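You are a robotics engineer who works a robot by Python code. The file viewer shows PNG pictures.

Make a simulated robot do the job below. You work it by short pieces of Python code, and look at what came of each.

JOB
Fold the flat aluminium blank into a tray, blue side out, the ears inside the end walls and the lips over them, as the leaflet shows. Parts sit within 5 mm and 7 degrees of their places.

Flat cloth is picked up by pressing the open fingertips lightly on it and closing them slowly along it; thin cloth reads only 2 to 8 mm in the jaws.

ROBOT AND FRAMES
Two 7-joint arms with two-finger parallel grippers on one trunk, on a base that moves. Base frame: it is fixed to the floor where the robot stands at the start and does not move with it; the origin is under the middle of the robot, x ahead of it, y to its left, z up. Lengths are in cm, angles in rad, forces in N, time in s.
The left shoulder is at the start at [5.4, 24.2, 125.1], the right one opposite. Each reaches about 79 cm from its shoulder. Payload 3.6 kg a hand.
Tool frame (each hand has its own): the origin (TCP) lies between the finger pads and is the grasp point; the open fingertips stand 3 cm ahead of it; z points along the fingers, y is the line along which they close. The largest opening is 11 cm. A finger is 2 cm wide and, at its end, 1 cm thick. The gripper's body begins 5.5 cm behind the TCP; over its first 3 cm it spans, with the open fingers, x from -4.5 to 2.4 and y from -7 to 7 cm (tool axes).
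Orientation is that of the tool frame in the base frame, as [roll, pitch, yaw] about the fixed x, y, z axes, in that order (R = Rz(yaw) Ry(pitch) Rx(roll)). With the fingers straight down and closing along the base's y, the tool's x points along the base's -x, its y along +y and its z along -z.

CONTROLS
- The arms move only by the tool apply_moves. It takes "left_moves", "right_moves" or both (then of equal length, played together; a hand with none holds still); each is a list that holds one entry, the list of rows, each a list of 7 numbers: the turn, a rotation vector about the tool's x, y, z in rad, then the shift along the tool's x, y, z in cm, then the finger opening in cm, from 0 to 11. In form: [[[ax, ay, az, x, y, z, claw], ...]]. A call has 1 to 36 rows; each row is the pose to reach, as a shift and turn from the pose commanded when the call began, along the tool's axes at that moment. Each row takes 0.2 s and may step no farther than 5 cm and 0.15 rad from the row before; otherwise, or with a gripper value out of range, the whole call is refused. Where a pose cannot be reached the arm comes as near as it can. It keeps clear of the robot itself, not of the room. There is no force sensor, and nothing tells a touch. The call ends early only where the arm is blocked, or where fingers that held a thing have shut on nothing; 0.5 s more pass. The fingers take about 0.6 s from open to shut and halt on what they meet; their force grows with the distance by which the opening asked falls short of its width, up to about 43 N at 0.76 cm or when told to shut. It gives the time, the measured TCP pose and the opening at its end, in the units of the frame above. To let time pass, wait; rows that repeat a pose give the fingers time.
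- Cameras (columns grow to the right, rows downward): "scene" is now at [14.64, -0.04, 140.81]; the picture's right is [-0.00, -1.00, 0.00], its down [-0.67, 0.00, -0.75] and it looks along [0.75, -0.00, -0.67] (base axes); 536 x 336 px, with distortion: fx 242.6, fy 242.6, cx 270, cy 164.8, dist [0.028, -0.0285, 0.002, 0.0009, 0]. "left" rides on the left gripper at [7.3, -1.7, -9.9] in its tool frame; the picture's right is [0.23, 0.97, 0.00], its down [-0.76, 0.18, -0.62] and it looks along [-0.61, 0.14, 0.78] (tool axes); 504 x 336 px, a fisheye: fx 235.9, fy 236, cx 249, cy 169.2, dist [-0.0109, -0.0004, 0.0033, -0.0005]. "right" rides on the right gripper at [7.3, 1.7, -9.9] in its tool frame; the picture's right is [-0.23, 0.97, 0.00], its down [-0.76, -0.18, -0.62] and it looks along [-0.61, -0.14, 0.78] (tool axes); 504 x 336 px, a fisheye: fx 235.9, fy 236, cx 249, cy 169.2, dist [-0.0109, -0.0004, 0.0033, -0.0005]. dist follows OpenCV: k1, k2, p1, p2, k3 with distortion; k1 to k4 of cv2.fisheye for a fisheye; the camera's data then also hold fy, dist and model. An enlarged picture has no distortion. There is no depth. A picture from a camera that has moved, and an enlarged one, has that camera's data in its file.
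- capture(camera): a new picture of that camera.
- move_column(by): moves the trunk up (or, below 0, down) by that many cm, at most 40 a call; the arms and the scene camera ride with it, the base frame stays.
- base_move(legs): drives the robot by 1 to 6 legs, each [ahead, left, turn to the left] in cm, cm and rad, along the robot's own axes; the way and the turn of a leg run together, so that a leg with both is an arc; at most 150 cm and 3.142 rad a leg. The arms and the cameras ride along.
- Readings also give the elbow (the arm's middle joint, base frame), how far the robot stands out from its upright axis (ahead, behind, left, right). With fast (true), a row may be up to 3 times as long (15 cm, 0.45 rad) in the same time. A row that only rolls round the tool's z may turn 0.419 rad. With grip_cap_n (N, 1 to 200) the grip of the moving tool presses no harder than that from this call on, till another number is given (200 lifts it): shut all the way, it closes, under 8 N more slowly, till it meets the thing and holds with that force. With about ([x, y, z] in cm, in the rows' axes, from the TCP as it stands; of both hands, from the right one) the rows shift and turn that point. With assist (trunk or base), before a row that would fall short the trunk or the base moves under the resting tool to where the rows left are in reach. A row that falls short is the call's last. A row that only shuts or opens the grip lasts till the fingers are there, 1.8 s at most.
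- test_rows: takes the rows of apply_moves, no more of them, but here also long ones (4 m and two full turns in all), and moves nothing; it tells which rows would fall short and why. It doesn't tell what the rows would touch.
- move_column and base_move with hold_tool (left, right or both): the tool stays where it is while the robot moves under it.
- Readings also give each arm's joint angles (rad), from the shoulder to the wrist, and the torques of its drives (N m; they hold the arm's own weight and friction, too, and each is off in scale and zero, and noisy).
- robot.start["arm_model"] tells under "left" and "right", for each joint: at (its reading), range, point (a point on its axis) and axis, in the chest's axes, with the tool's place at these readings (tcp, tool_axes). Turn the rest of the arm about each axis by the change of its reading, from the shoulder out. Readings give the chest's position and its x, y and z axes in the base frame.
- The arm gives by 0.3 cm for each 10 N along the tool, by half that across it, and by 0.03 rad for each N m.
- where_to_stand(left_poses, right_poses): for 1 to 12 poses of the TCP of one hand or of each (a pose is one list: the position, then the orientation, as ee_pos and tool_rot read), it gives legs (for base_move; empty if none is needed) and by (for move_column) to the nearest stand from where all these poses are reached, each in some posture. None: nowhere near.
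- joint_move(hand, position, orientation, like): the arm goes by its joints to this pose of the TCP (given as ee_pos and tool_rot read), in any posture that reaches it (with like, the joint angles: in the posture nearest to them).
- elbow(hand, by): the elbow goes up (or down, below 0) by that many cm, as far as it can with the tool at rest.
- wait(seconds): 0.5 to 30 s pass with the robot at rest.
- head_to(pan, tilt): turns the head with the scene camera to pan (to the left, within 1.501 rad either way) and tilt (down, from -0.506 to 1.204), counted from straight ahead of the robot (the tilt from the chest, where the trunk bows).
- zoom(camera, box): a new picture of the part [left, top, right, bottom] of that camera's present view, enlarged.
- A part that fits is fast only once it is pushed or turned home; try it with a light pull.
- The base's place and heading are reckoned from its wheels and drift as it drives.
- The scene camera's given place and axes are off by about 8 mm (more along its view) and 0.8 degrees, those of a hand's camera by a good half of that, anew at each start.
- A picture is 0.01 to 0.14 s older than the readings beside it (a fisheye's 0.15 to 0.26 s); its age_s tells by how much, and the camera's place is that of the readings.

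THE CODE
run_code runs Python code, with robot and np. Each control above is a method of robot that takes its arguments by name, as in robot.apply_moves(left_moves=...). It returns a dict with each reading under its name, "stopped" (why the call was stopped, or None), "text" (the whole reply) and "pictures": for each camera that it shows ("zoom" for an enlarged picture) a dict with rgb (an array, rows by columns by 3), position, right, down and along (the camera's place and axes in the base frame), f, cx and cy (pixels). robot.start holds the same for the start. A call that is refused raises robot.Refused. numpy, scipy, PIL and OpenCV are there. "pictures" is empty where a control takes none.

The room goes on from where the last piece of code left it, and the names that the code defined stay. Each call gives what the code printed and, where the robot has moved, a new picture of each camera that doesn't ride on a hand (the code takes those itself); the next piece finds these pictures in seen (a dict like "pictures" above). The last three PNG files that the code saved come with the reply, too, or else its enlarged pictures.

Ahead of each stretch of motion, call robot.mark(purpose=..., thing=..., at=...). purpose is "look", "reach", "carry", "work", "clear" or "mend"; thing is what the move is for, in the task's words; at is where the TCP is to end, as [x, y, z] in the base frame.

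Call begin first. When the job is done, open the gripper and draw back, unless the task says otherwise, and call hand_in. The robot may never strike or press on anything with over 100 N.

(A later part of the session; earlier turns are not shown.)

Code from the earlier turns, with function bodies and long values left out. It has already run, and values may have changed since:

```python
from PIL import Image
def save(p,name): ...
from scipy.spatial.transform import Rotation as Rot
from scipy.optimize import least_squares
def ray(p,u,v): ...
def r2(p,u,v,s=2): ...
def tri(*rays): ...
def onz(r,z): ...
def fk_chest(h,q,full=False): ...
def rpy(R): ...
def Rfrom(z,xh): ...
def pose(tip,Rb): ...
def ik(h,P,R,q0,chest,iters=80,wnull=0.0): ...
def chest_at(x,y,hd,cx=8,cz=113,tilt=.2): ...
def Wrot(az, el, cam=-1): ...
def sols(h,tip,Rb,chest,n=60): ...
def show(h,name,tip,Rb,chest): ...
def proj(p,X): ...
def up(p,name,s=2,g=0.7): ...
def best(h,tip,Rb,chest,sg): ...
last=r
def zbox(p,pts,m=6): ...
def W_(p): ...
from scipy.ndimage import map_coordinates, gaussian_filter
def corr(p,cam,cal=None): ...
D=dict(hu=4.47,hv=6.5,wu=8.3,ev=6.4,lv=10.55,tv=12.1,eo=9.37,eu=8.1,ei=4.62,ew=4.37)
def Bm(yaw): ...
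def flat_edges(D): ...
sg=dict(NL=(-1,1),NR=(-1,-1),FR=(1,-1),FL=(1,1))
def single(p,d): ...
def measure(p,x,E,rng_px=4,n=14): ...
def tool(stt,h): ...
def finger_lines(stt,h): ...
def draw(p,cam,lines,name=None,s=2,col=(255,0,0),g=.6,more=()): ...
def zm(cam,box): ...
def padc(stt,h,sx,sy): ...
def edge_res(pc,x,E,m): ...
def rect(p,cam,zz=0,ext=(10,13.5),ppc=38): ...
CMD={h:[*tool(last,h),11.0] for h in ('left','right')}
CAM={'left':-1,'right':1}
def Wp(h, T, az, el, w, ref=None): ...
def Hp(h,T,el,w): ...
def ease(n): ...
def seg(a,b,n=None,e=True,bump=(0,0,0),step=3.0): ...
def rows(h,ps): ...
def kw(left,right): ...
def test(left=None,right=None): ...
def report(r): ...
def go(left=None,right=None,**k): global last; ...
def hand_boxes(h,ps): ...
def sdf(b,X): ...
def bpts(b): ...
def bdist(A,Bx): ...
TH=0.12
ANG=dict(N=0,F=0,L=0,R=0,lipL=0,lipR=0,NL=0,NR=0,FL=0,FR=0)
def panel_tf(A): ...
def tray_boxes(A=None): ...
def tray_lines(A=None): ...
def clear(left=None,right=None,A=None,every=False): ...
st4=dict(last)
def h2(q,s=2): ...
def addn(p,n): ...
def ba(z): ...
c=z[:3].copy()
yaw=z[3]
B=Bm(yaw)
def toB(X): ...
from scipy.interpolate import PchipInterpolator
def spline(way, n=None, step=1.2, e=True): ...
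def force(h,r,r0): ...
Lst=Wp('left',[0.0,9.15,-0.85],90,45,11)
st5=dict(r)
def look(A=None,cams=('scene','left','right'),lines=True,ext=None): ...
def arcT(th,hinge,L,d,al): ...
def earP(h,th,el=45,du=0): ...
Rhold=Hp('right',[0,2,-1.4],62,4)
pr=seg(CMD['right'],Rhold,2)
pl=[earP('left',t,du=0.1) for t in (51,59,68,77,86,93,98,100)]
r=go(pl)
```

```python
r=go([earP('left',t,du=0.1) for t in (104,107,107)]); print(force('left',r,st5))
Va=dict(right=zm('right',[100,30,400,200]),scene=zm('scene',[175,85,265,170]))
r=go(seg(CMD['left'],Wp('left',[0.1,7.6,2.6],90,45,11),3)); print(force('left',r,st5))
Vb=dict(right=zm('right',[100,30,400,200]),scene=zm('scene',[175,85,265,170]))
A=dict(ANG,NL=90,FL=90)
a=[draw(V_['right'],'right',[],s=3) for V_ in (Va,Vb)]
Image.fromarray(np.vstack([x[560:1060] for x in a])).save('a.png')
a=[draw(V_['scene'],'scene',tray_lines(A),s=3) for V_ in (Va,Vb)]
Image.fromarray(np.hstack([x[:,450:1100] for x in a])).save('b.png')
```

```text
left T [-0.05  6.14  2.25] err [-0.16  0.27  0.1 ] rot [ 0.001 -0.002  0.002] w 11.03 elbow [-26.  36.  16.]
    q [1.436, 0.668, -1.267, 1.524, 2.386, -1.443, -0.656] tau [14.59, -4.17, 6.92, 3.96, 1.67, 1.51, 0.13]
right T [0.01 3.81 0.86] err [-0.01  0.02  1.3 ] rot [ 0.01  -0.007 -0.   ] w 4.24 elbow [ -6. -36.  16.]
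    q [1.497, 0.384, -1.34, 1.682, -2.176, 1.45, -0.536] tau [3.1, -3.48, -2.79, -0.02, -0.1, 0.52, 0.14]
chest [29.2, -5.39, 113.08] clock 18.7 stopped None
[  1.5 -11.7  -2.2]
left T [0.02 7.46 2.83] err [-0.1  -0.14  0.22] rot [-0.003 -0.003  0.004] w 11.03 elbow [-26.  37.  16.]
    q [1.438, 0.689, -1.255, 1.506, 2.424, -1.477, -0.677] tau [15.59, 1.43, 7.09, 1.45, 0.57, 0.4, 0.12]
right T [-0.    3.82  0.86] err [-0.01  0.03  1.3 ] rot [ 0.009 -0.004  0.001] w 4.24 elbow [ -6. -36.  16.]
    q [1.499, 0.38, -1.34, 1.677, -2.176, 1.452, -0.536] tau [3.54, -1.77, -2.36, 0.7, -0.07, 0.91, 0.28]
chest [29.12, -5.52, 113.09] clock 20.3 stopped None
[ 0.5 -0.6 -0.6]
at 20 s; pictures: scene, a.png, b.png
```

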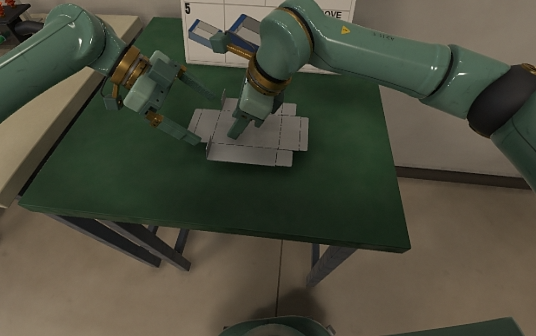

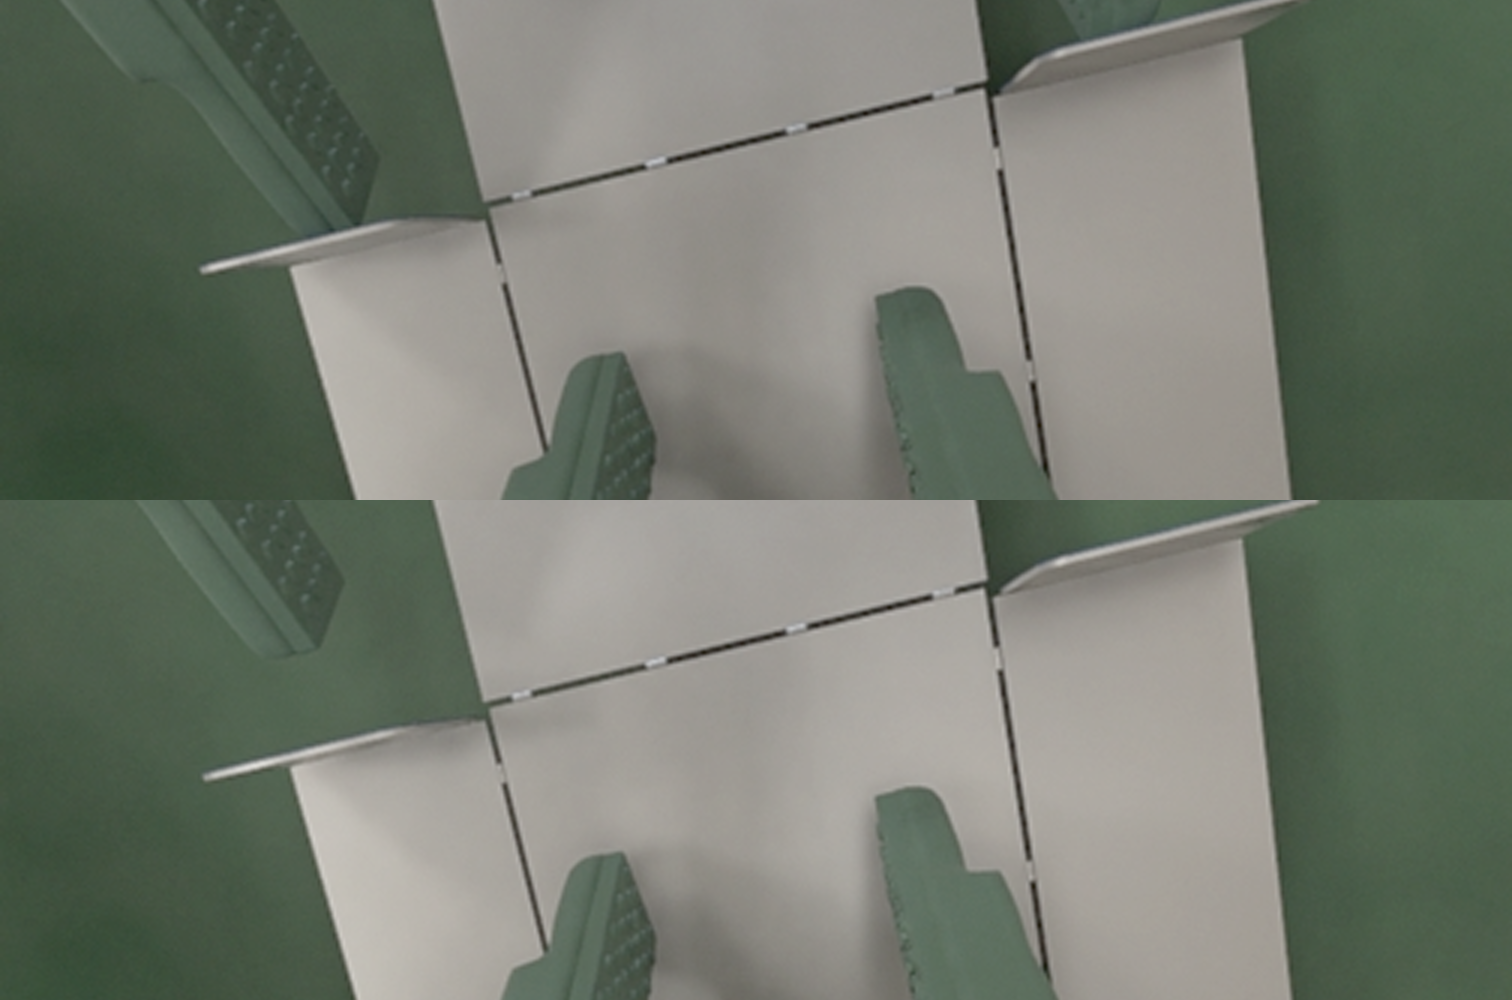

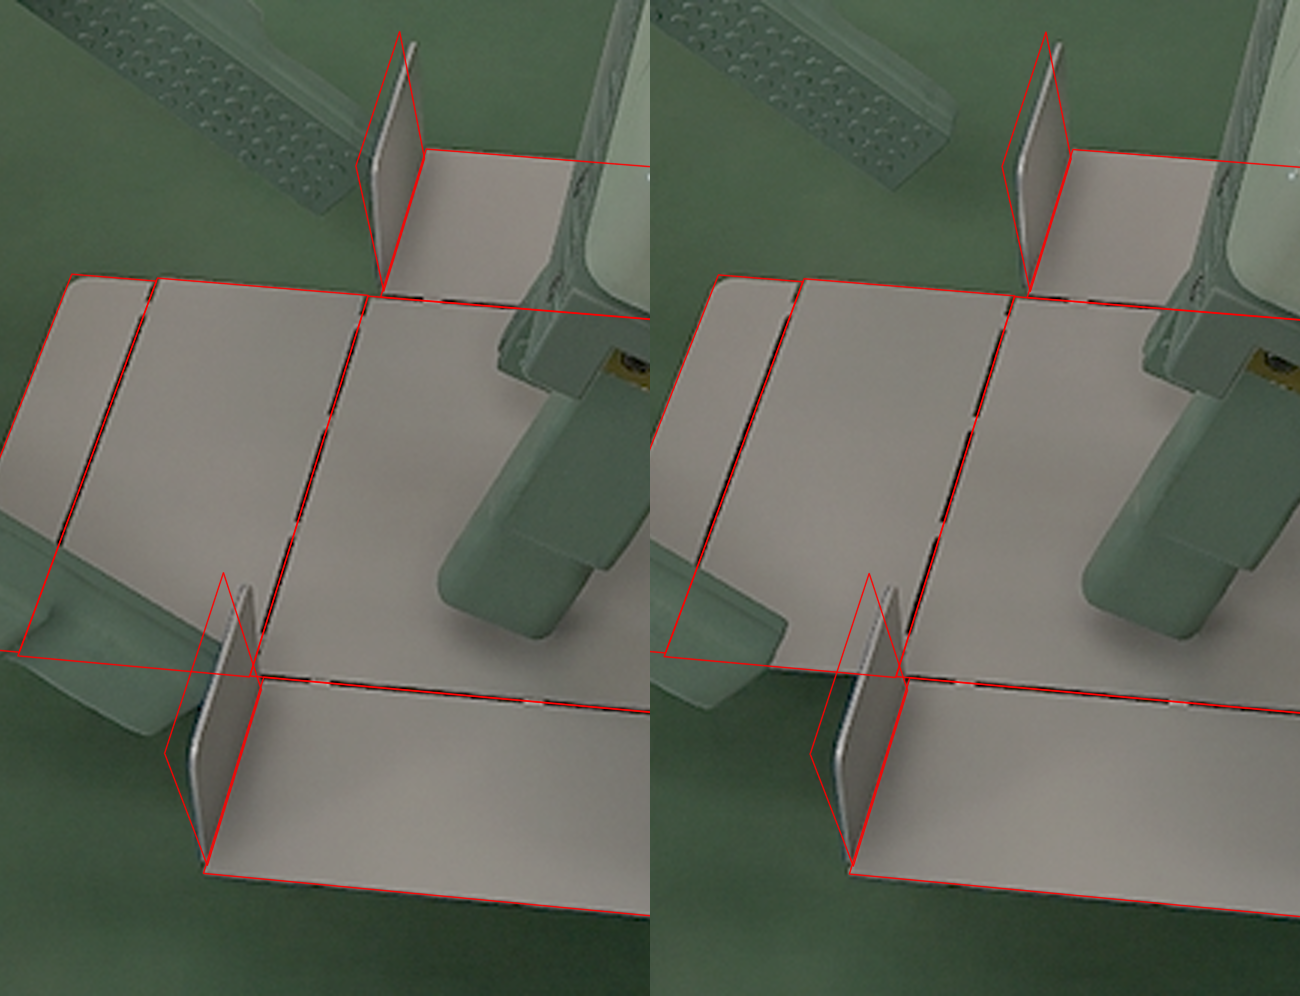

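```python
def ppt(name,a,b,A,z=-TH/2):
    (R,t),_=panel_tf(A)[name]; return R@np.array([a,b,z])+t
def refine(p,cam,idx=None,rng_px=6,x0=None,fixz=True):
    pc=corr(p,cam); E=flat_edges(D); x=np.r_[c,yaw] if x0 is None else x0
    for rg in (rng_px,3):
        m=[k for k in measure(pc,x,E,rg) if (k[0] in idx if idx else E[k[0]][0]=='slit')]
        s=least_squares(lambda y:np.r_[edge_res(pc,y,E,m),(y[2]-c[2])*(100 if fixz else 0)],x,loss='soft_l1',f_scale=.5); x=s.x
    print(cam,'shift',toB(x[:3]).round(2),'yaw',round(np.degrees(x[3]-yaw),2),'n',len(m),'res',np.median(np.abs(s.fun)).round(2))
    return x
def angle(p,cam,x,key,name,e0,e1,px,s,A,z=-TH/2):
    pc=corr(p,cam); px=np.atleast_2d(h2(px,s))
    def f(a):
        AA=dict(A); AA[key]=a[0]
        q=proj(pc,x[:3]+np.array([ppt(name,*e0,AA,z),ppt(name,*e1,AA,z)])@Bm(x[3]).T); t=(q[1]-q[0])/np.linalg.norm(q[1]-q[0])
        return (px-q[0])@[-t[1],t[0]]
    return round(float(least_squares(f,[A[key]]).x[0]),1)
A=dict(ANG,NL=90,FL=90)
xr=refine(Vb['right'],'right',idx=(0,1,2,11,3,14)); xs=refine(Vb['scene'],'scene',idx=(0,1,2,11,3,14))
print('NL',angle(Vb['right'],'right',xr,'NL','NL',(-5,D['eo']),(-8,D['eo']),(300,813),3,A),angle(Vb['scene'],'scene',xs,'NL','NL',(-5,D['eo']),(-8,D['eo']),(853-200,700),3,A))
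print('FL',angle(Vb['right'],'right',xr,'FL','FL',(5,D['eo']),(8,D['eo']),(1180,594),3,A),angle(Vb['scene'],'scene',xs,'FL','FL',(5,D['eo']),(8,D['eo']),(1036-200,110),3,A))
def Lp(h,T,az,el,w): return Wp(h,T,az,el,w,ref=[-CAM[h],0,3.])
for el in (45,50,55):
    print(el); clear([Lp('left',[0,5.3,2.5],90,el,11)],None,dict(ANG,NL=97,FL=96))
```

```text
right shift [ 0.01  0.18 -0.07] yaw -0.17 n 58 res 0.11
scene shift [-0.01  0.02  0.  ] yaw -0.02 n 49 res 0.09
NL 99.1 98.8
FL 97.8 96.8
45
hand-hand (2.21, 'body', 'cam') row 0
left-tray (0.24, 'tip', 'NL') row 0
right-tray (-0.24, 'tip', 'base') row 0
table (1.45, 'tip') row 0
50
hand-hand (1.4, 'body', 'cam') row 0
left-tray (0.31, 'tip', 'NL') row 0
right-tray (-0.24, 'tip', 'base') row 0
table (1.45, 'tip') row 0
55
hand-hand (0.65, 'body', 'cam') row 0
left-tray (0.38, 'tip', 'NL') row 0
right-tray (-0.24, 'tip', 'base') row 0
table (1.45, 'tip') row 0
at 20 s; pictures: none, as the robot has not moved
```

```python
ANG.update(NL=99,FL=97.3)
def box_lines(bs):
    out=[]
    for _,P,R,hs in bs:
        for ax in range(3):
            for s1 in (1,-1):
                for s2 in (1,-1):
                    a=np.roll([1,s1,s2],ax);b=np.roll([-1,s1,s2],ax); out.append((P+R@(a*hs),P+R@(b*hs)))
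    return out
def meas(h): return [*tool(last,h),last[h+'_gripper_width']]
p=zm('scene',[70,0,330,165]); draw(p,'scene',box_lines(hand_boxes('left',meas('left'))+hand_boxes('right',meas('right'))),'a.png')
way=[CMD['left']]+[Lp('left',[0.1,v_,z_],90,44,11) for v_,z_ in ((7.6,3.1),(6.4,3.55),(5.4,3.1),(5.1,2.3))]
pl=spline(way,8)+seg(way[-1],Lp('left',[0.1,5.8,2.2],90,44,11),4); pl+=[pl[-1]]
test(pl); res=clear(pl,None,every=True)
```

```text
TEST: every row is in reach
0 ((5.42, 'tip', 'fing'), (1.26, 'tip', 'FL'), (-0.24, 'tip', 'base'), (1.45, 'tip'))
1 ((5.26, 'tip', 'fing'), (1.19, 'tip', 'FL'), (-0.24, 'tip', 'base'), (1.45, 'tip'))
2 ((4.79, 'body', 'cam'), (1.22, 'tip', 'FL'), (-0.24, 'tip', 'base'), (1.45, 'tip'))
3 ((4.05, 'body', 'cam'), (1.04, 'tip', 'FL'), (-0.24, 'tip', 'base'), (1.45, 'tip'))
4 ((3.18, 'body', 'cam'), (0.66, 'tip', 'FL'), (-0.24, 'tip', 'base'), (1.45, 'tip'))
5 ((2.44, 'body', 'cam'), (0.52, 'tip', 'NL'), (-0.24, 'tip', 'base'), (1.45, 'tip'))
6 ((2.19, 'body', 'cam'), (0.44, 'tip', 'NL'), (-0.24, 'tip', 'base'), (1.45, 'tip'))
7 ((2.3, 'body', 'cam'), (0.16, 'tip', 'NL'), (-0.24, 'tip', 'base'), (1.45, 'tip'))
8 ((2.4, 'body', 'cam'), (0.08, 'tip', 'NL'), (-0.24, 'tip', 'base'), (1.45, 'tip'))
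9 ((2.63, 'body', 'cam'), (-0.12, 'tip', 'NL'), (-0.24, 'tip', 'base'), (1.45, 'tip'))
10 ((2.85, 'body', 'cam'), (-0.31, 'tip', 'NL'), (-0.24, 'tip', 'base'), (1.45, 'tip'))
11 ((2.96, 'body', 'cam'), (-0.39, 'tip', 'NL'), (-0.24, 'tip', 'base'), (1.45, 'tip'))
12 ((2.96, 'body', 'cam'), (-0.39, 'tip', 'NL'), (-0.24, 'tip', 'base'), (1.45, 'tip'))
hand-hand (2.19, 'body', 'cam') row 6
left-tray (-0.39, 'tip', 'NL') row 11
right-tray (-0.24, 'tip', 'base') row 0
table (1.45, 'tip') row 0
at 20 s; pictures: scene, a.png
```

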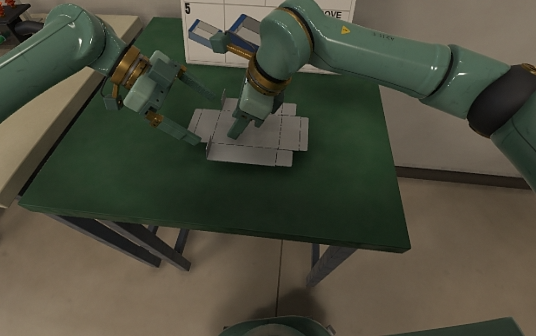

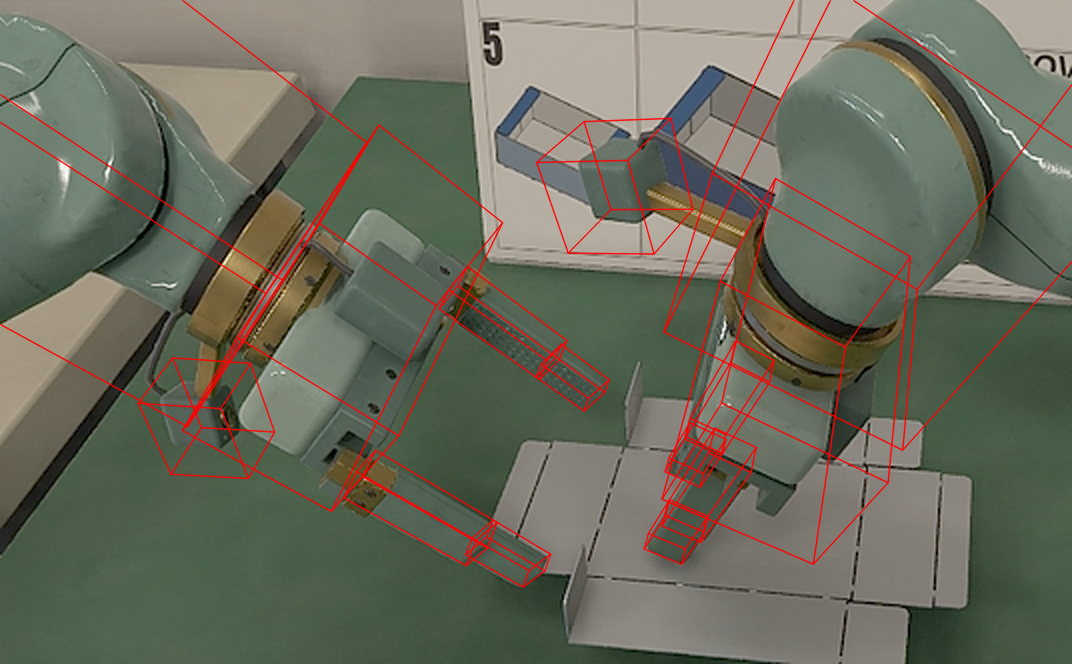

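```python
robot.mark(purpose='mend',thing='left ears of the blank',at=list(pl[-1][0]))
r=go(pl); print(force('left',r,st5))
def ridge(p,cam,x,key,name,e0,e1,A,span=12):
    pc=corr(p,cam); g=p['rgb'][:,:,0].astype(float); g=gaussian_filter(g,.6)-gaussian_filter(g,2.5); sc=[]
    an=np.arange(A[key]-span,A[key]+span,.25)
    for a in an:
        AA=dict(A); AA[key]=a
        q=proj(pc,x[:3]+np.linspace(ppt(name,*e0,AA),ppt(name,*e1,AA),30)@Bm(x[3]).T)
        sc.append(np.median(map_coordinates(g,[q[:,1],q[:,0]],order=1)))
    i=int(np.argmax(sc)); return float(an[i]),round(float(sc[i]),1)
def ears(p,cam,x,names,A):
    return {n:ridge(p,cam,x,n,n,(sg[n][0]*5.3,sg[n][1]*D['eo']),(sg[n][0]*7.7,sg[n][1]*D['eo']),A) for n in names}
print('before',ears(Vb['scene'],'scene',xs,('NL','FL'),ANG))
p=zm('scene',[175,85,265,170]); x=refine(p,'scene',idx=(0,1,2,11,3,14)); print('now',ears(p,'scene',x,('NL','FL'),ANG))
draw(p,'scene',tray_lines(dict(ANG,NL=90,FL=90)),'a.png',s=3)
```

```text
left T [0.01 4.24 3.86] err [-0.1  -0.16  0.2 ] rot [-0.007  0.002  0.002] w 11.03 elbow [-25.  36.  16.]
    q [1.447, 0.639, -1.251, 1.538, 2.389, -1.435, -0.614] tau [14.85, 3.35, 6.63, 1.07, 0.18, -0.02, 0.12]
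right T [-0.03  3.85  0.86] err [-0.03  0.06  1.3 ] rot [ 0.011 -0.003  0.004] w 4.24 elbow [ -6. -36.  16.]
    q [1.499, 0.379, -1.34, 1.677, -2.176, 1.45, -0.536] tau [2.96, -1.39, -2.15, -0.23, -0.12, 0.99, 0.11]
chest [29.11, -5.55, 113.09] clock 23.0 stopped None
[-0.2  2.1 -1.5]
before {'NL': (99.0, 24.8), 'FL': (97.3, 33.1)}
scene shift [-0.02  0.03  0.  ] yaw 0.01 n 40 res 0.09
now {'NL': (99.75, 1.0), 'FL': (88.55, 0.2)}
at 23 s; pictures: scene, a.png
```

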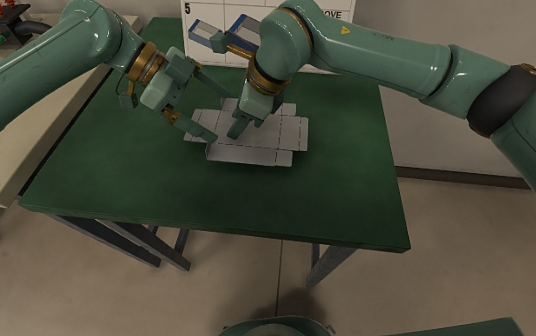

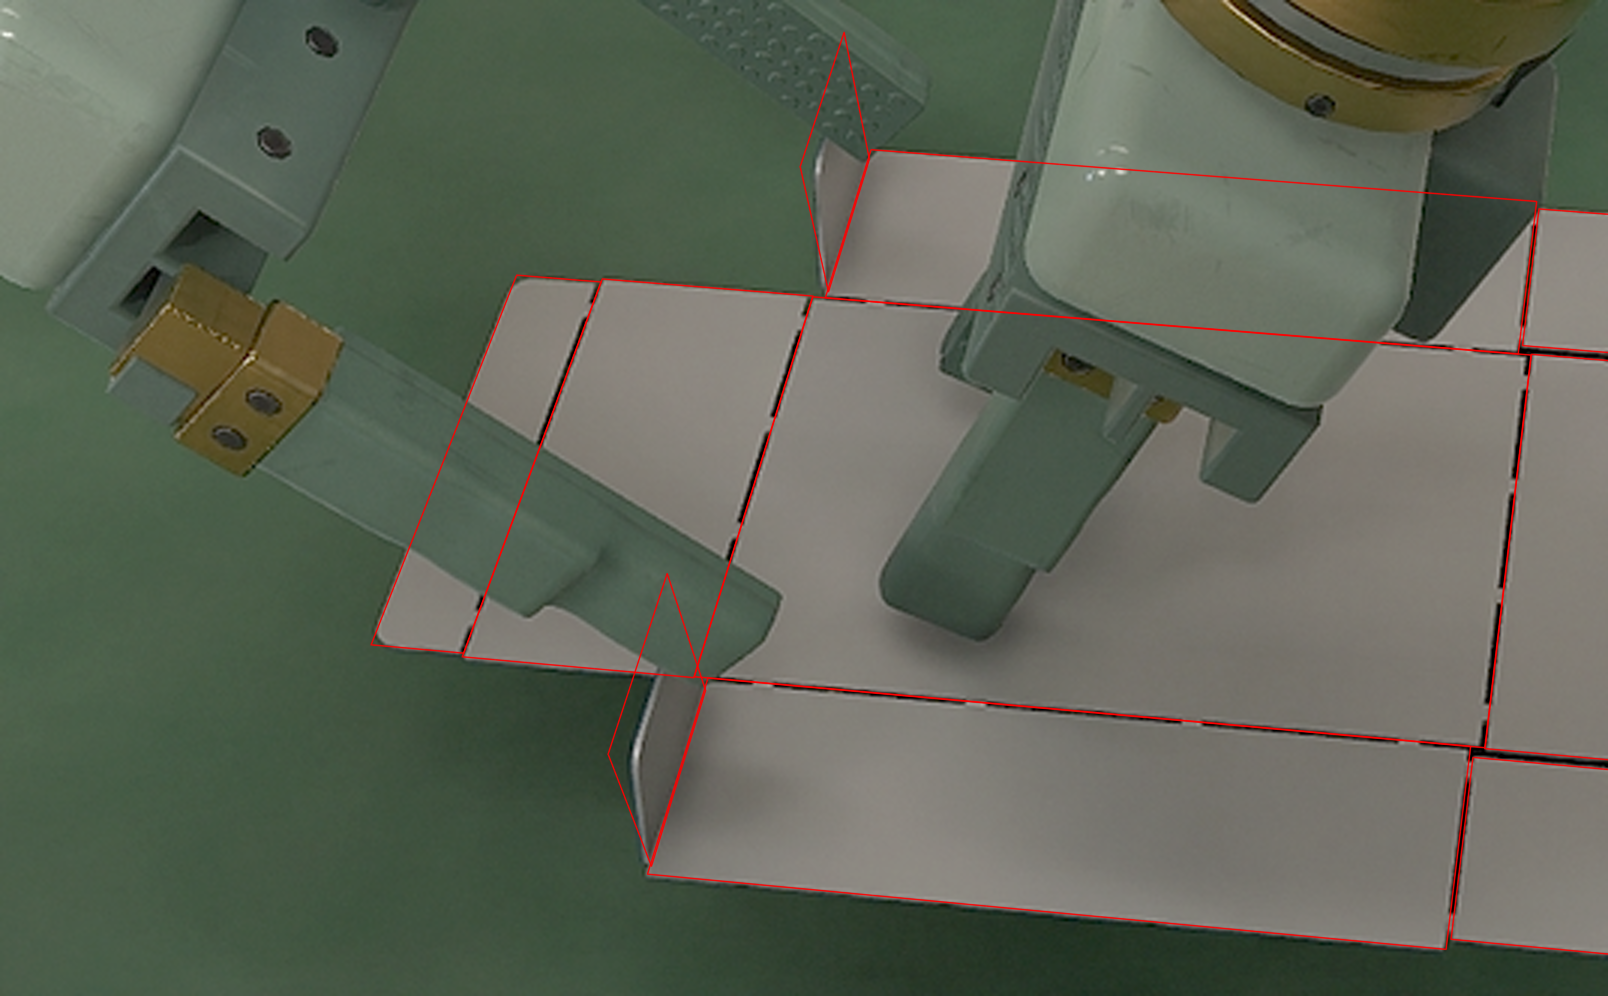

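```python
pl=seg(CMD['left'],Lp('left',[0.1,6.15,1.98],90,44,11),3); pl+=[pl[-1]]
r=go(pl); print(force('left',r,st5))
def ears2(p,x):
    return ridge(p,'scene',x,'NL','NL',(-7.3,D['eo']),(-7.8,D['eo']),ANG),ridge(p,'scene',x,'FL','FL',(5.0,D['eo']-.05),(5.25,D['eo']),ANG)
print('before',ears2(p,x))
p=zm('scene',[175,85,265,170]); x=refine(p,'scene',idx=(0,1,2,11,3,14)); print('now',ears2(p,x))
draw(p,'scene',tray_lines(dict(ANG,NL=90,FL=90)),'a.png',s=3)
```

```text
left T [-0.04  4.33  3.81] err [-0.14 -0.41  0.35] rot [-0.013  0.003  0.001] w 11.03 elbow [-25.  36.  16.]
    q [1.442, 0.641, -1.246, 1.531, 2.398, -1.436, -0.625] tau [13.29, 6.6, 5.03, -1.15, -1.07, -0.96, 0.07]
right T [-0.03  3.87  0.87] err [-0.03  0.07  1.3 ] rot [ 0.013 -0.004  0.002] w 4.24 elbow [ -6. -36.  16.]
    q [1.497, 0.379, -1.34, 1.677, -2.176, 1.447, -0.536] tau [3.01, -0.33, -3.4, 0.17, -0.02, 1.26, 0.24]
chest [29.08, -5.52, 113.18] clock 23.9 stopped None
[ 0.6  7.7 -5.6]
before ((99.25, 34.7), (97.05, 14.0))
scene shift [-0.03  0.06  0.  ] yaw 0.03 n 39 res 0.09
now ((99.0, 37.3), (97.3, 11.8))
at 24 s; pictures: scene, a.png
```

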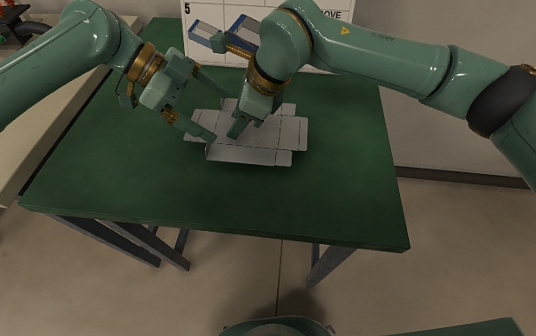

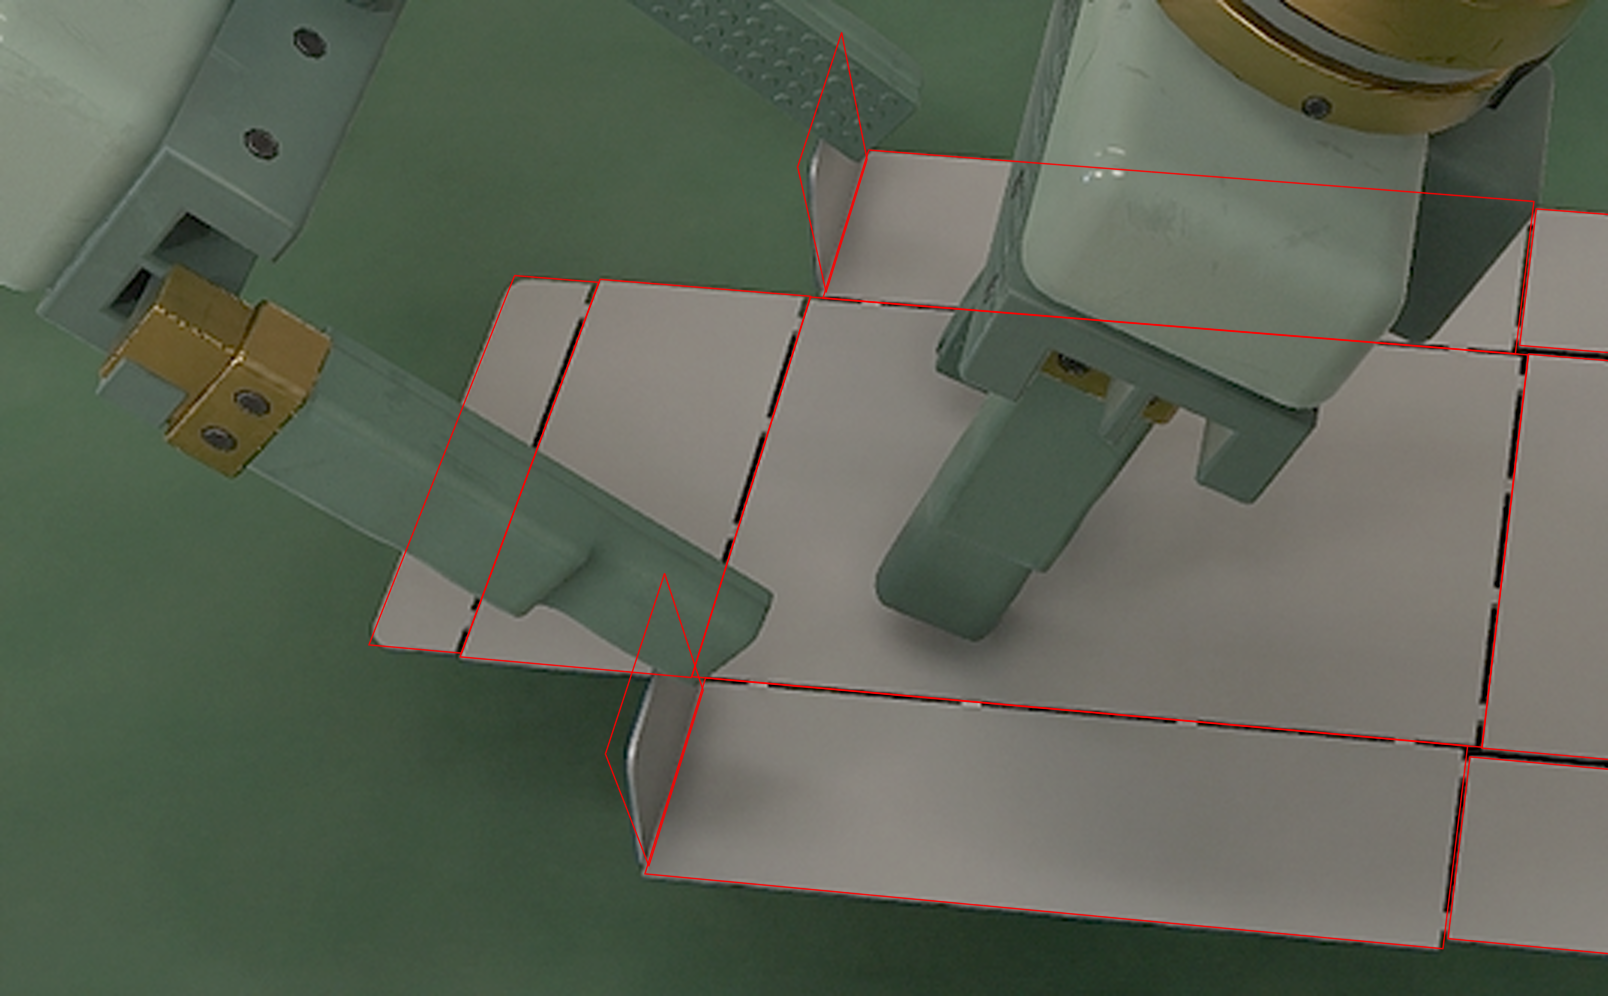

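```python
pl=seg(CMD['left'],Lp('left',[0.1,6.62,1.98],90,44,11),3); pl+=[pl[-1]]
r=go(pl); print(force('left',r,st5))
p=zm('scene',[175,85,265,170]); x=refine(p,'scene',idx=(0,1,2,11,3,14)); print('now',ears2(p,x))
draw(p,'scene',tray_lines(dict(ANG,NL=90,FL=90)),'a.png',s=3)
```

```text
left T [0.02 4.72 3.77] err [-0.06 -0.49  0.3 ] rot [-0.015  0.005 -0.003] w 11.03 elbow [-25.  36.  16.]
    q [1.44, 0.648, -1.243, 1.527, 2.409, -1.445, -0.632] tau [13.47, 6.58, 4.39, -0.97, -1.15, -1.22, 0.13]
right T [-0.03  3.86  0.88] err [-0.03  0.06  1.31] rot [ 0.013 -0.005  0.004] w 4.24 elbow [ -6. -36.  16.]
    q [1.497, 0.379, -1.339, 1.677, -2.176, 1.447, -0.536] tau [3.15, -0.5, -2.8, -0.27, -0.16, 1.29, 0.15]
chest [29.1, -5.51, 113.17] clock 24.8 stopped None
[-0.4  8.3 -6.2]
scene shift [-0.04  0.1   0.  ] yaw 0.06 n 40 res 0.05
now ((91.75, 29.5), (90.3, 16.2))
at 25 s; pictures: scene, a.png
```

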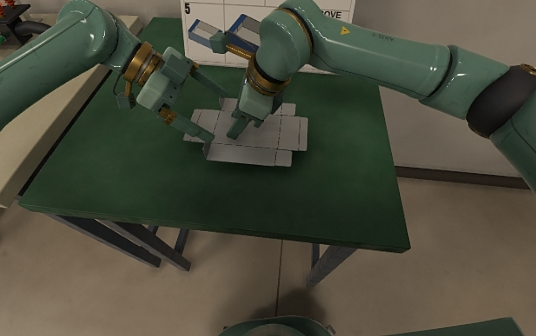

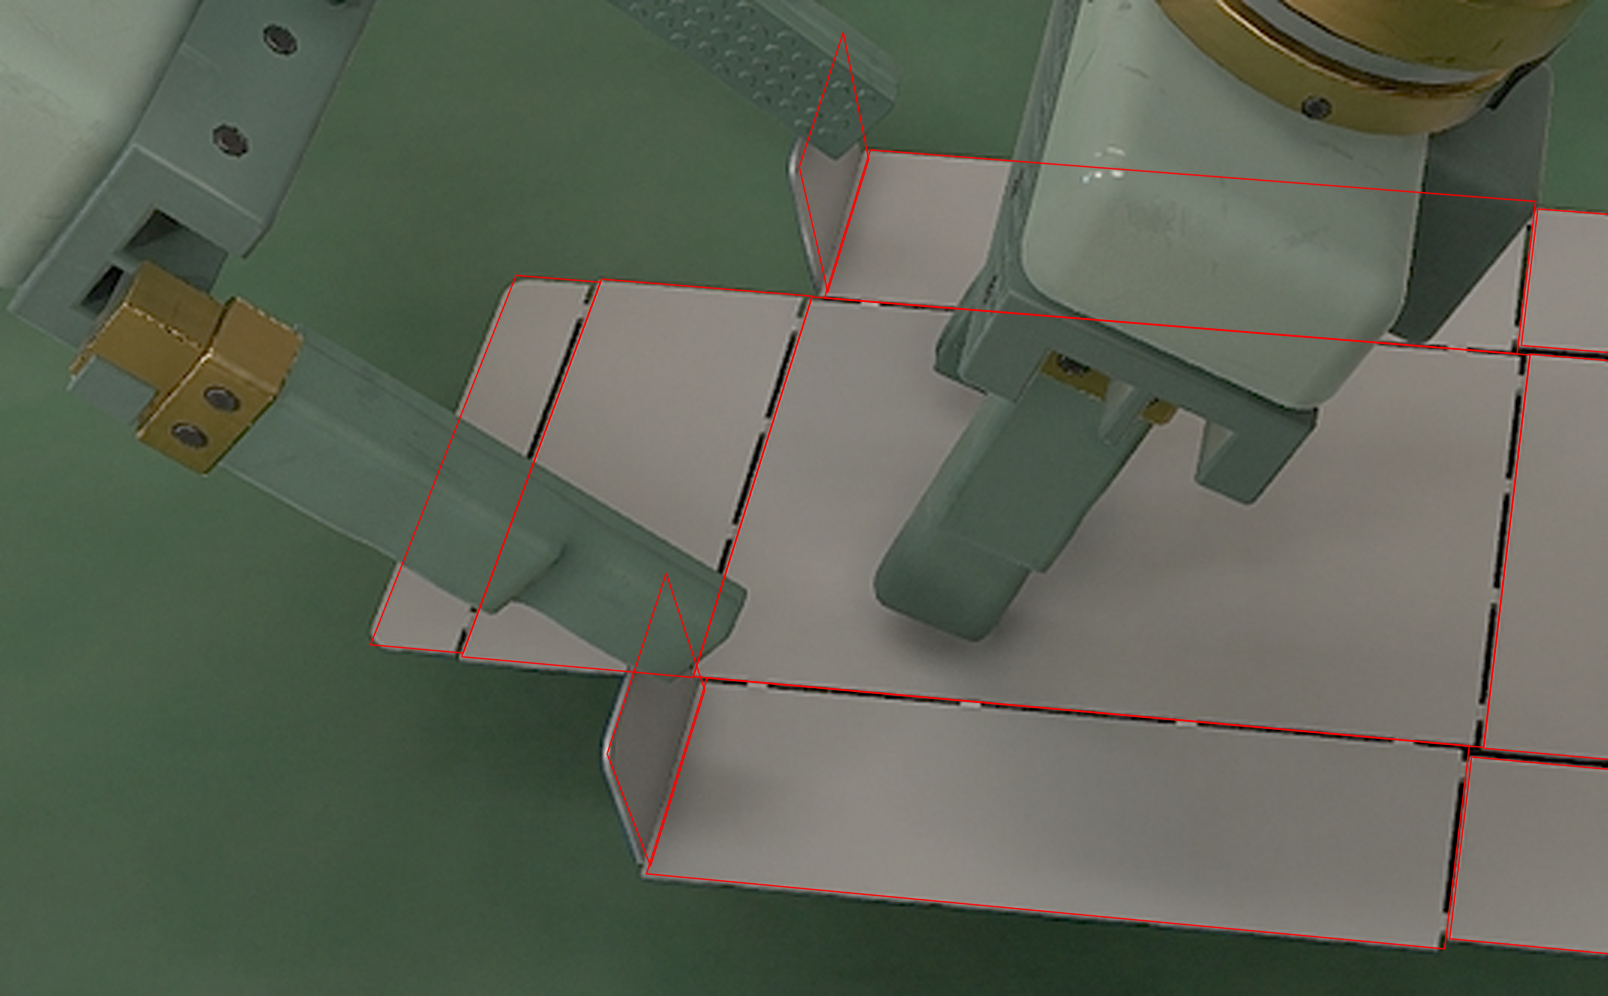

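```python
ANG.update(NL=91.7,FL=90.3); c=x[:3].copy(); yaw=x[3]; B=Bm(yaw)
def wallP(h,side,th,az,el,vt,d=0.8,off=(0,0)):
    # closed fingers; upper tip corner nearest to the wall follows the arc
    R=Wrot(az,el,CAM[h]); sy=-np.sign(R[0,1]*side); al=np.degrees(np.arctan2(-R[2,2],-R[0,2]*side))
    o,z=arcT(th,D['hu'],4.0,d,al); return Wp(h,[side*(o+off[0]),vt,z+off[1]],az,el,0,ref=[CAM[h],sy,3.])
Lhold=Hp('left',[0.05,-1,-1.6],60,4.2); Lact=Hp('left',[0,-1,0],60,4.2)
ths=(0,30,60,92)
clear([Lact],[wallP('right',1,t,-50,40,-2) for t in ths],[dict(ANG,NR=90,FR=90,F=t) for t in ths])
clear([Lact],[earP('right',t) for t in ths],[dict(ANG,NR=t,FR=t) for t in ths])
pl=spline([CMD['left'],Lp('left',[0.1,5.7,3.2],90,44,11),Lp('left',[0.1,3.5,3.7],90,48,8),Lp('left',[0.05,-0.5,2.0],90,58,4.2),Hp('left',[0.05,-1,0.3],60,4.2),Lhold],16)
Rst=Wp('right',[0,-9.1,-0.8],-90,45,11)
pr=spline([CMD['right'],Hp('right',[0,2,0.5],62,4),Lp('right',[0,-1,2.0],-90,58,6),Lp('right',[0,-8,1.6],-90,48,11),Wp('right',[0,-10.6,1.2],-90,45,11),Wp('right',[0,-10.2,-0.5],-90,45,11),Rst],20)
test(pl,pr); res=clear(pl,pr,every=True)
```

```text
hand-hand (1.1, 'fing', 'tip') row 3
left-tray (0.0, 'tip', 'base') row 0
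right-tray (-0.0, 'tip', 'F') row 0
table (0.56, 'tip') row 0
hand-hand (4.61, 'tip', 'tip') row 3
left-tray (0.0, 'tip', 'base') row 0
right-tray (-0.0, 'tip', 'NR') row 0
table (0.82, 'tip') row 0
TEST: every row is in reach
0 ((3.38, 'tip', 'fing'), (-0.35, 'tip', 'NL'), (-0.27, 'tip', 'base'), (2.11, 'tip'))
1 ((3.05, 'tip', 'fing'), (0.23, 'tip', 'NL'), (-0.01, 'tip', 'base'), (2.84, 'tip'))
2 ((2.63, 'tip', 'fing'), (0.78, 'tip', 'NL'), (0.61, 'tip', 'base'), (3.46, 'tip'))
3 ((2.03, 'tip', 'fing'), (1.44, 'tip', 'NL'), (1.2, 'tip', 'base'), (4.05, 'tip'))
4 ((1.64, 'tip', 'tip'), (2.2, 'tip', 'NL'), (1.72, 'tip', 'base'), (4.57, 'tip'))
5 ((1.64, 'tip', 'tip'), (2.9, 'tip', 'NL'), (1.99, 'tip', 'base'), (4.84, 'tip'))
6 ((1.65, 'tip', 'tip'), (3.53, 'tip', 'base'), (1.98, 'tip', 'base'), (4.83, 'tip'))
7 ((1.59, 'tip', 'tip'), (3.21, 'tip', 'base'), (1.93, 'tip', 'base'), (4.78, 'tip'))
8 ((1.88, 'tip', 'tip'), (2.76, 'tip', 'base'), (1.87, 'tip', 'base'), (4.72, 'tip'))
9 ((2.65, 'tip', 'tip'), (2.25, 'tip', 'base'), (1.79, 'tip', 'F'), (4.64, 'tip'))
10 ((3.57, 'tip', 'tip'), (1.67, 'tip', 'base'), (1.71, 'tip', 'NR'), (4.52, 'tip'))
11 ((4.55, 'tip', 'tip'), (0.85, 'tip', 'base'), (1.61, 'tip', 'NR'), (3.7, 'tip'))
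12 ((5.76, 'tip', 'tip'), (0.08, 'tip', 'base'), (1.4, 'tip', 'NR'), (2.93, 'tip'))
13 ((7.06, 'tip', 'tip'), (-0.19, 'tip', 'base'), (1.4, 'tip', 'R'), (2.27, 'tip'))
14 ((8.03, 'tip', 'tip'), (-0.19, 'tip', 'base'), (1.17, 'tip', 'lipR'), (1.7, 'tip'))
15 ((8.42, 'tip', 'tip'), (-0.19, 'tip', 'base'), (1.08, 'tip', 'lipR'), (1.25, 'tip'))
16 ((8.18, 'tip', 'tip'), (-0.19, 'tip', 'base'), (1.01, 'tip', 'R'), (1.25, 'tip'))
17 ((7.88, 'tip', 'tip'), (-0.19, 'tip', 'base'), (0.82, 'tip', 'FR'), (1.0, 'tip'))
18 ((7.42, 'tip', 'tip'), (-0.19, 'tip', 'base'), (0.61, 'tip', 'FR'), (0.73, 'tip'))
19 ((6.79, 'tip', 'tip'), (-0.19, 'tip', 'base'), (0.21, 'tip', 'NR'), (0.64, 'tip'))
hand-hand (1.59, 'tip', 'tip') row 7
left-tray (-0.35, 'tip', 'NL') row 0
right-tray (-0.27, 'tip', 'base') row 0
table (0.64, 'tip') row 19
at 25 s; pictures: scene
```

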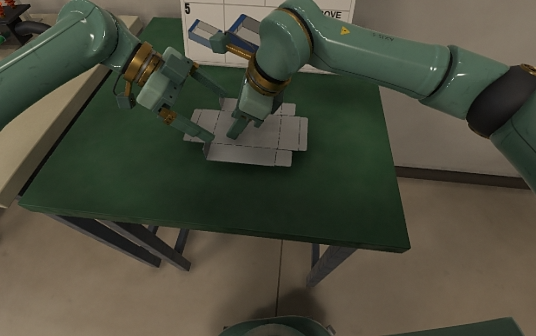

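```python
Lhold=Hp('left',[0.05,-1,-1.6],60,4.0)
w1=Lp('left',[0.1,5.6,3.4],90,44,11)
pl=seg(CMD['left'],Lp('left',[0.1,5.9,2.7],90,44,11),2,e=False); pl+=seg(pl[-1],w1,3,e=False)
pl+=spline([w1,Lp('left',[0.1,3.5,3.6],90,48,8.5),Lp('left',[0.05,-0.5,2.0],90,58,4.0),Hp('left',[0.05,-1,0.3],60,4.0),Lhold],15)
pr=[list(CMD['right'])]+spline([CMD['right'],Hp('right',[0,1.9,0.5],62,4),Lp('right',[0,-1,2.0],-90,58,6),Lp('right',[0,-8,1.6],-90,48,11),Wp('right',[0,-10.6,1.2],-90,45,11),Wp('right',[0,-10.2,-0.5],-90,45,11),Rst],19)
test(pl,pr); res=clear(pl,pr)
if min(x[0][0] for x in res)>2:
    robot.mark(purpose='reach',thing='right ears of the blank',at=list(Rst[0]))
    r=go(pl,pr); print(force('left',r,st5),force('right',r,st4)); st6=dict(r)
    V=look(); x=refine(V['scene'],'scene'); print(ears(V['scene'],'scene',x,('NL','FL'),ANG))
```

```text
TEST: every row is in reach
hand-hand (2.8, 'tip', 'fing') row 3
left-tray (-0.35, 'tip', 'NL') row 0
right-tray (-0.28, 'tip', 'base') row 0
table (0.64, 'tip') row 19
left T [ 0.31 -2.7   0.98] err [0.24 0.07 1.54] rot [-0.016 -0.005  0.001] w 3.99 elbow [-20.  30.  18.]
    q [1.578, 0.421, -1.435, 1.545, 2.147, -1.422, -0.323] tau [2.75, 1.11, -5.2, -0.43, -1.71, -2.05, 0.09]
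right T [ 0.02 -8.95 -0.71] err [0.01 0.16 0.1 ] rot [-0.005 -0.002 -0.001] w 10.92 elbow [-13. -51.  12.]
    q [1.147, 0.864, -1.098, 1.953, -1.923, 1.14, -0.787] tau [11.75, 0.62, 4.82, 2.08, 0.19, -0.53, 0.23]
chest [29.01, -5.37, 113.26] clock 29.9 stopped None
[  2.8  -3.9 -33. ] [-1.  -1.6 -0.3]
scene shift [0.03 0.   0.  ] yaw 0.06 n 85 res 0.01
{'NL': (91.7, 9.8), 'FL': (81.05, 0.4)}
at 30 s; pictures: scene, a.png, b.png, c.png
```

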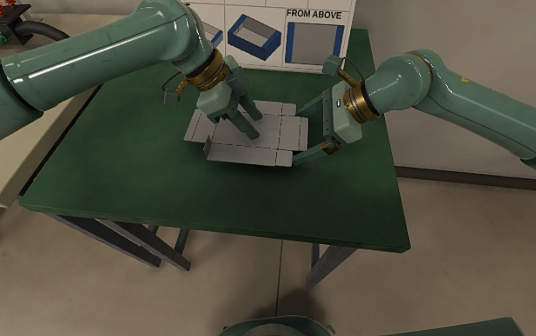

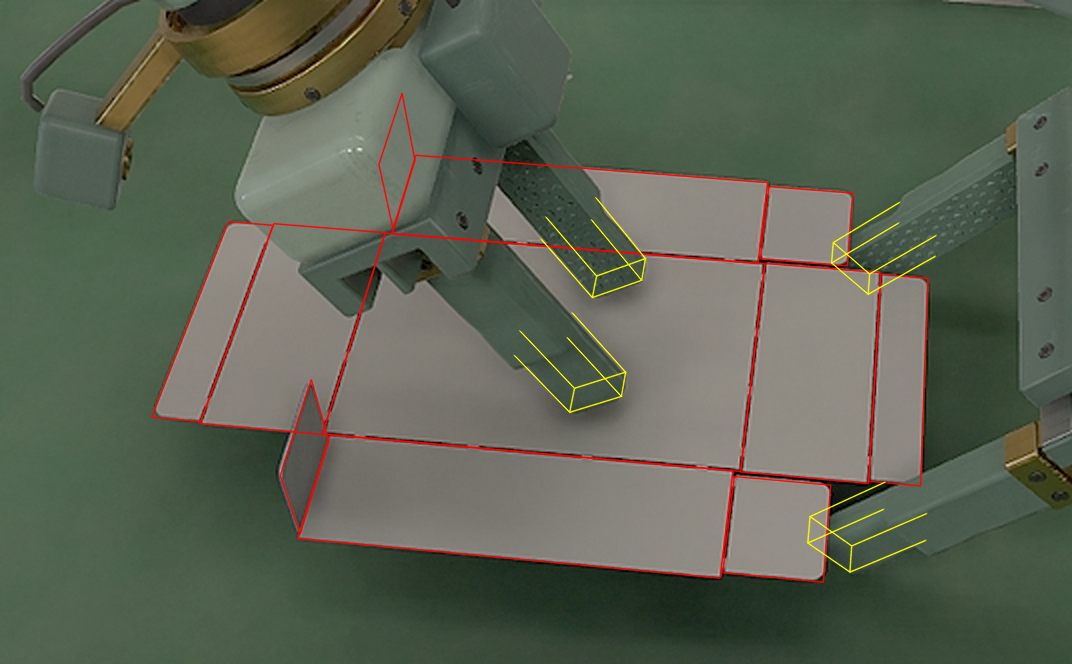

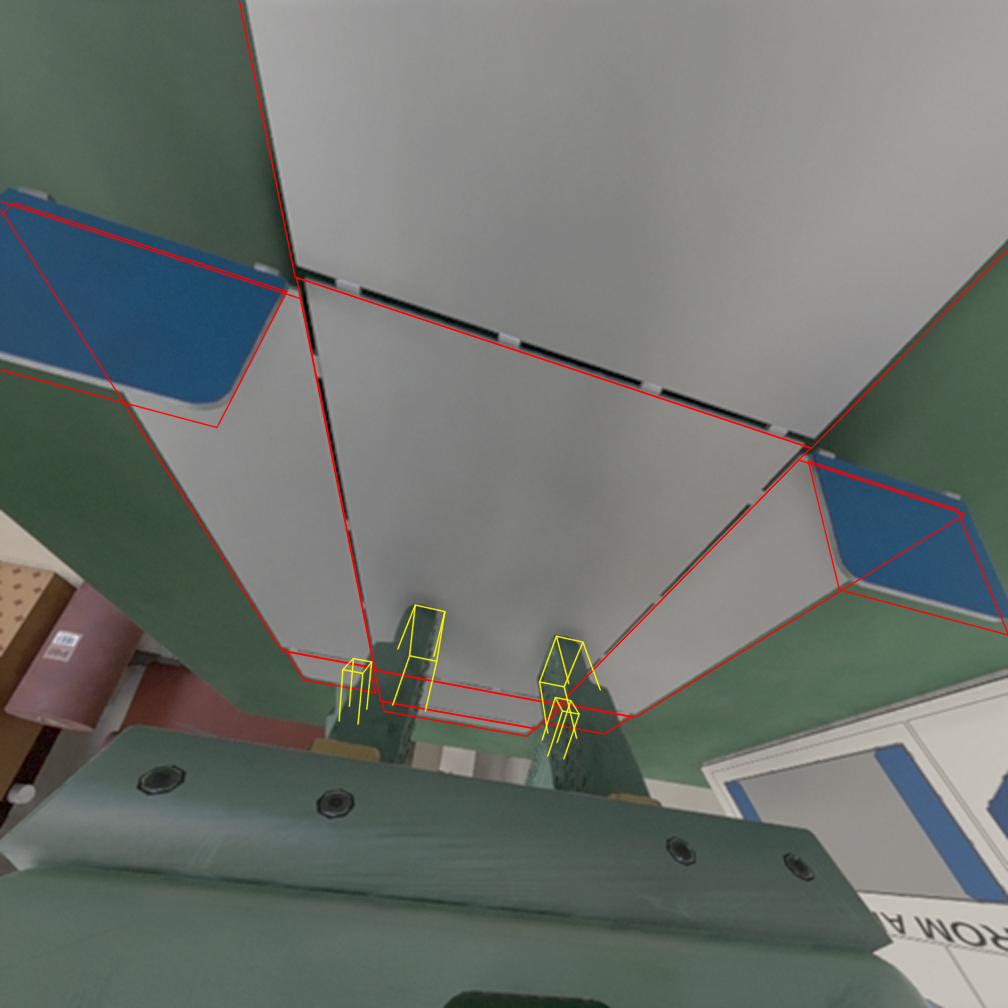

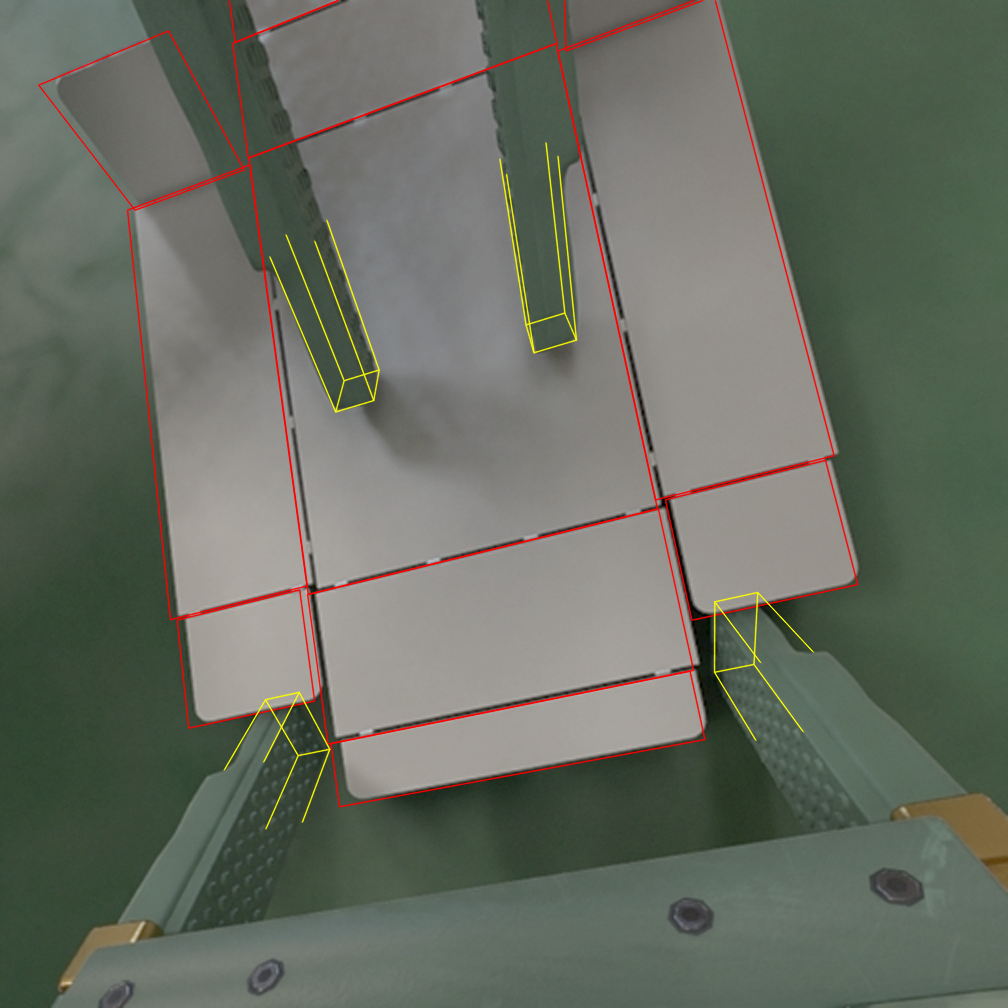

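```python
pr=[earP('right',t) for t in (0,7,16,26,36,46,56,66,76,85,92,96,96)]
test(None,pr)
robot.mark(purpose='work',thing='right ears of the blank',at=list(pr[-1][0]))
r=go(None,pr); print(force('left',r,st5),force('right',r,st6))
ANG.update(NR=88,FR=88)
def zs(pts,m=5):
    p=robot.capture(camera='scene')['pictures']['scene']; return zm('scene',zbox(corr(p,'scene'),W_(pts),m))
p=zs([[9,-4,3],[-9,-4,0],[9,-12,3],[-9,-12,0]]); x=refine(p,'scene'); print(ears(p,'scene',x,('NR','FR'),ANG))
draw(p,'scene',tray_lines(dict(ANG,NR=90,FR=90)),'a.png',s=3)
```

```text
TEST: every row is in reach
left T [ 0.31 -2.68  0.98] err [0.25 0.08 1.55] rot [-0.011 -0.004  0.   ] w 3.99 elbow [-20.  30.  19.]
    q [1.58, 0.422, -1.436, 1.546, 2.145, -1.424, -0.319] tau [2.87, -0.49, -4.32, -0.13, -1.37, -1.53, 0.06]
right T [ 0.1  -6.69  2.31] err [ 0.1  -0.36  0.12] rot [-0.014 -0.001 -0.001] w 10.92 elbow [-12. -49.  12.]
    q [1.234, 0.798, -1.103, 1.957, -1.965, 1.211, -0.702] tau [11.71, -3.59, 5.48, 2.9, 0.5, -1.64, 0.18]
chest [29.12, -5.46, 113.18] clock 32.8 stopped None
[  3.3  -6.6 -32.2] [ 1.  10.2 -0.5]
scene shift [0.04 0.03 0.  ] yaw 0.12 n 45 res 0.08
{'NR': (84.5, 26.4), 'FR': (84.25, 34.9)}
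at 33 s; pictures: scene, a.png
```

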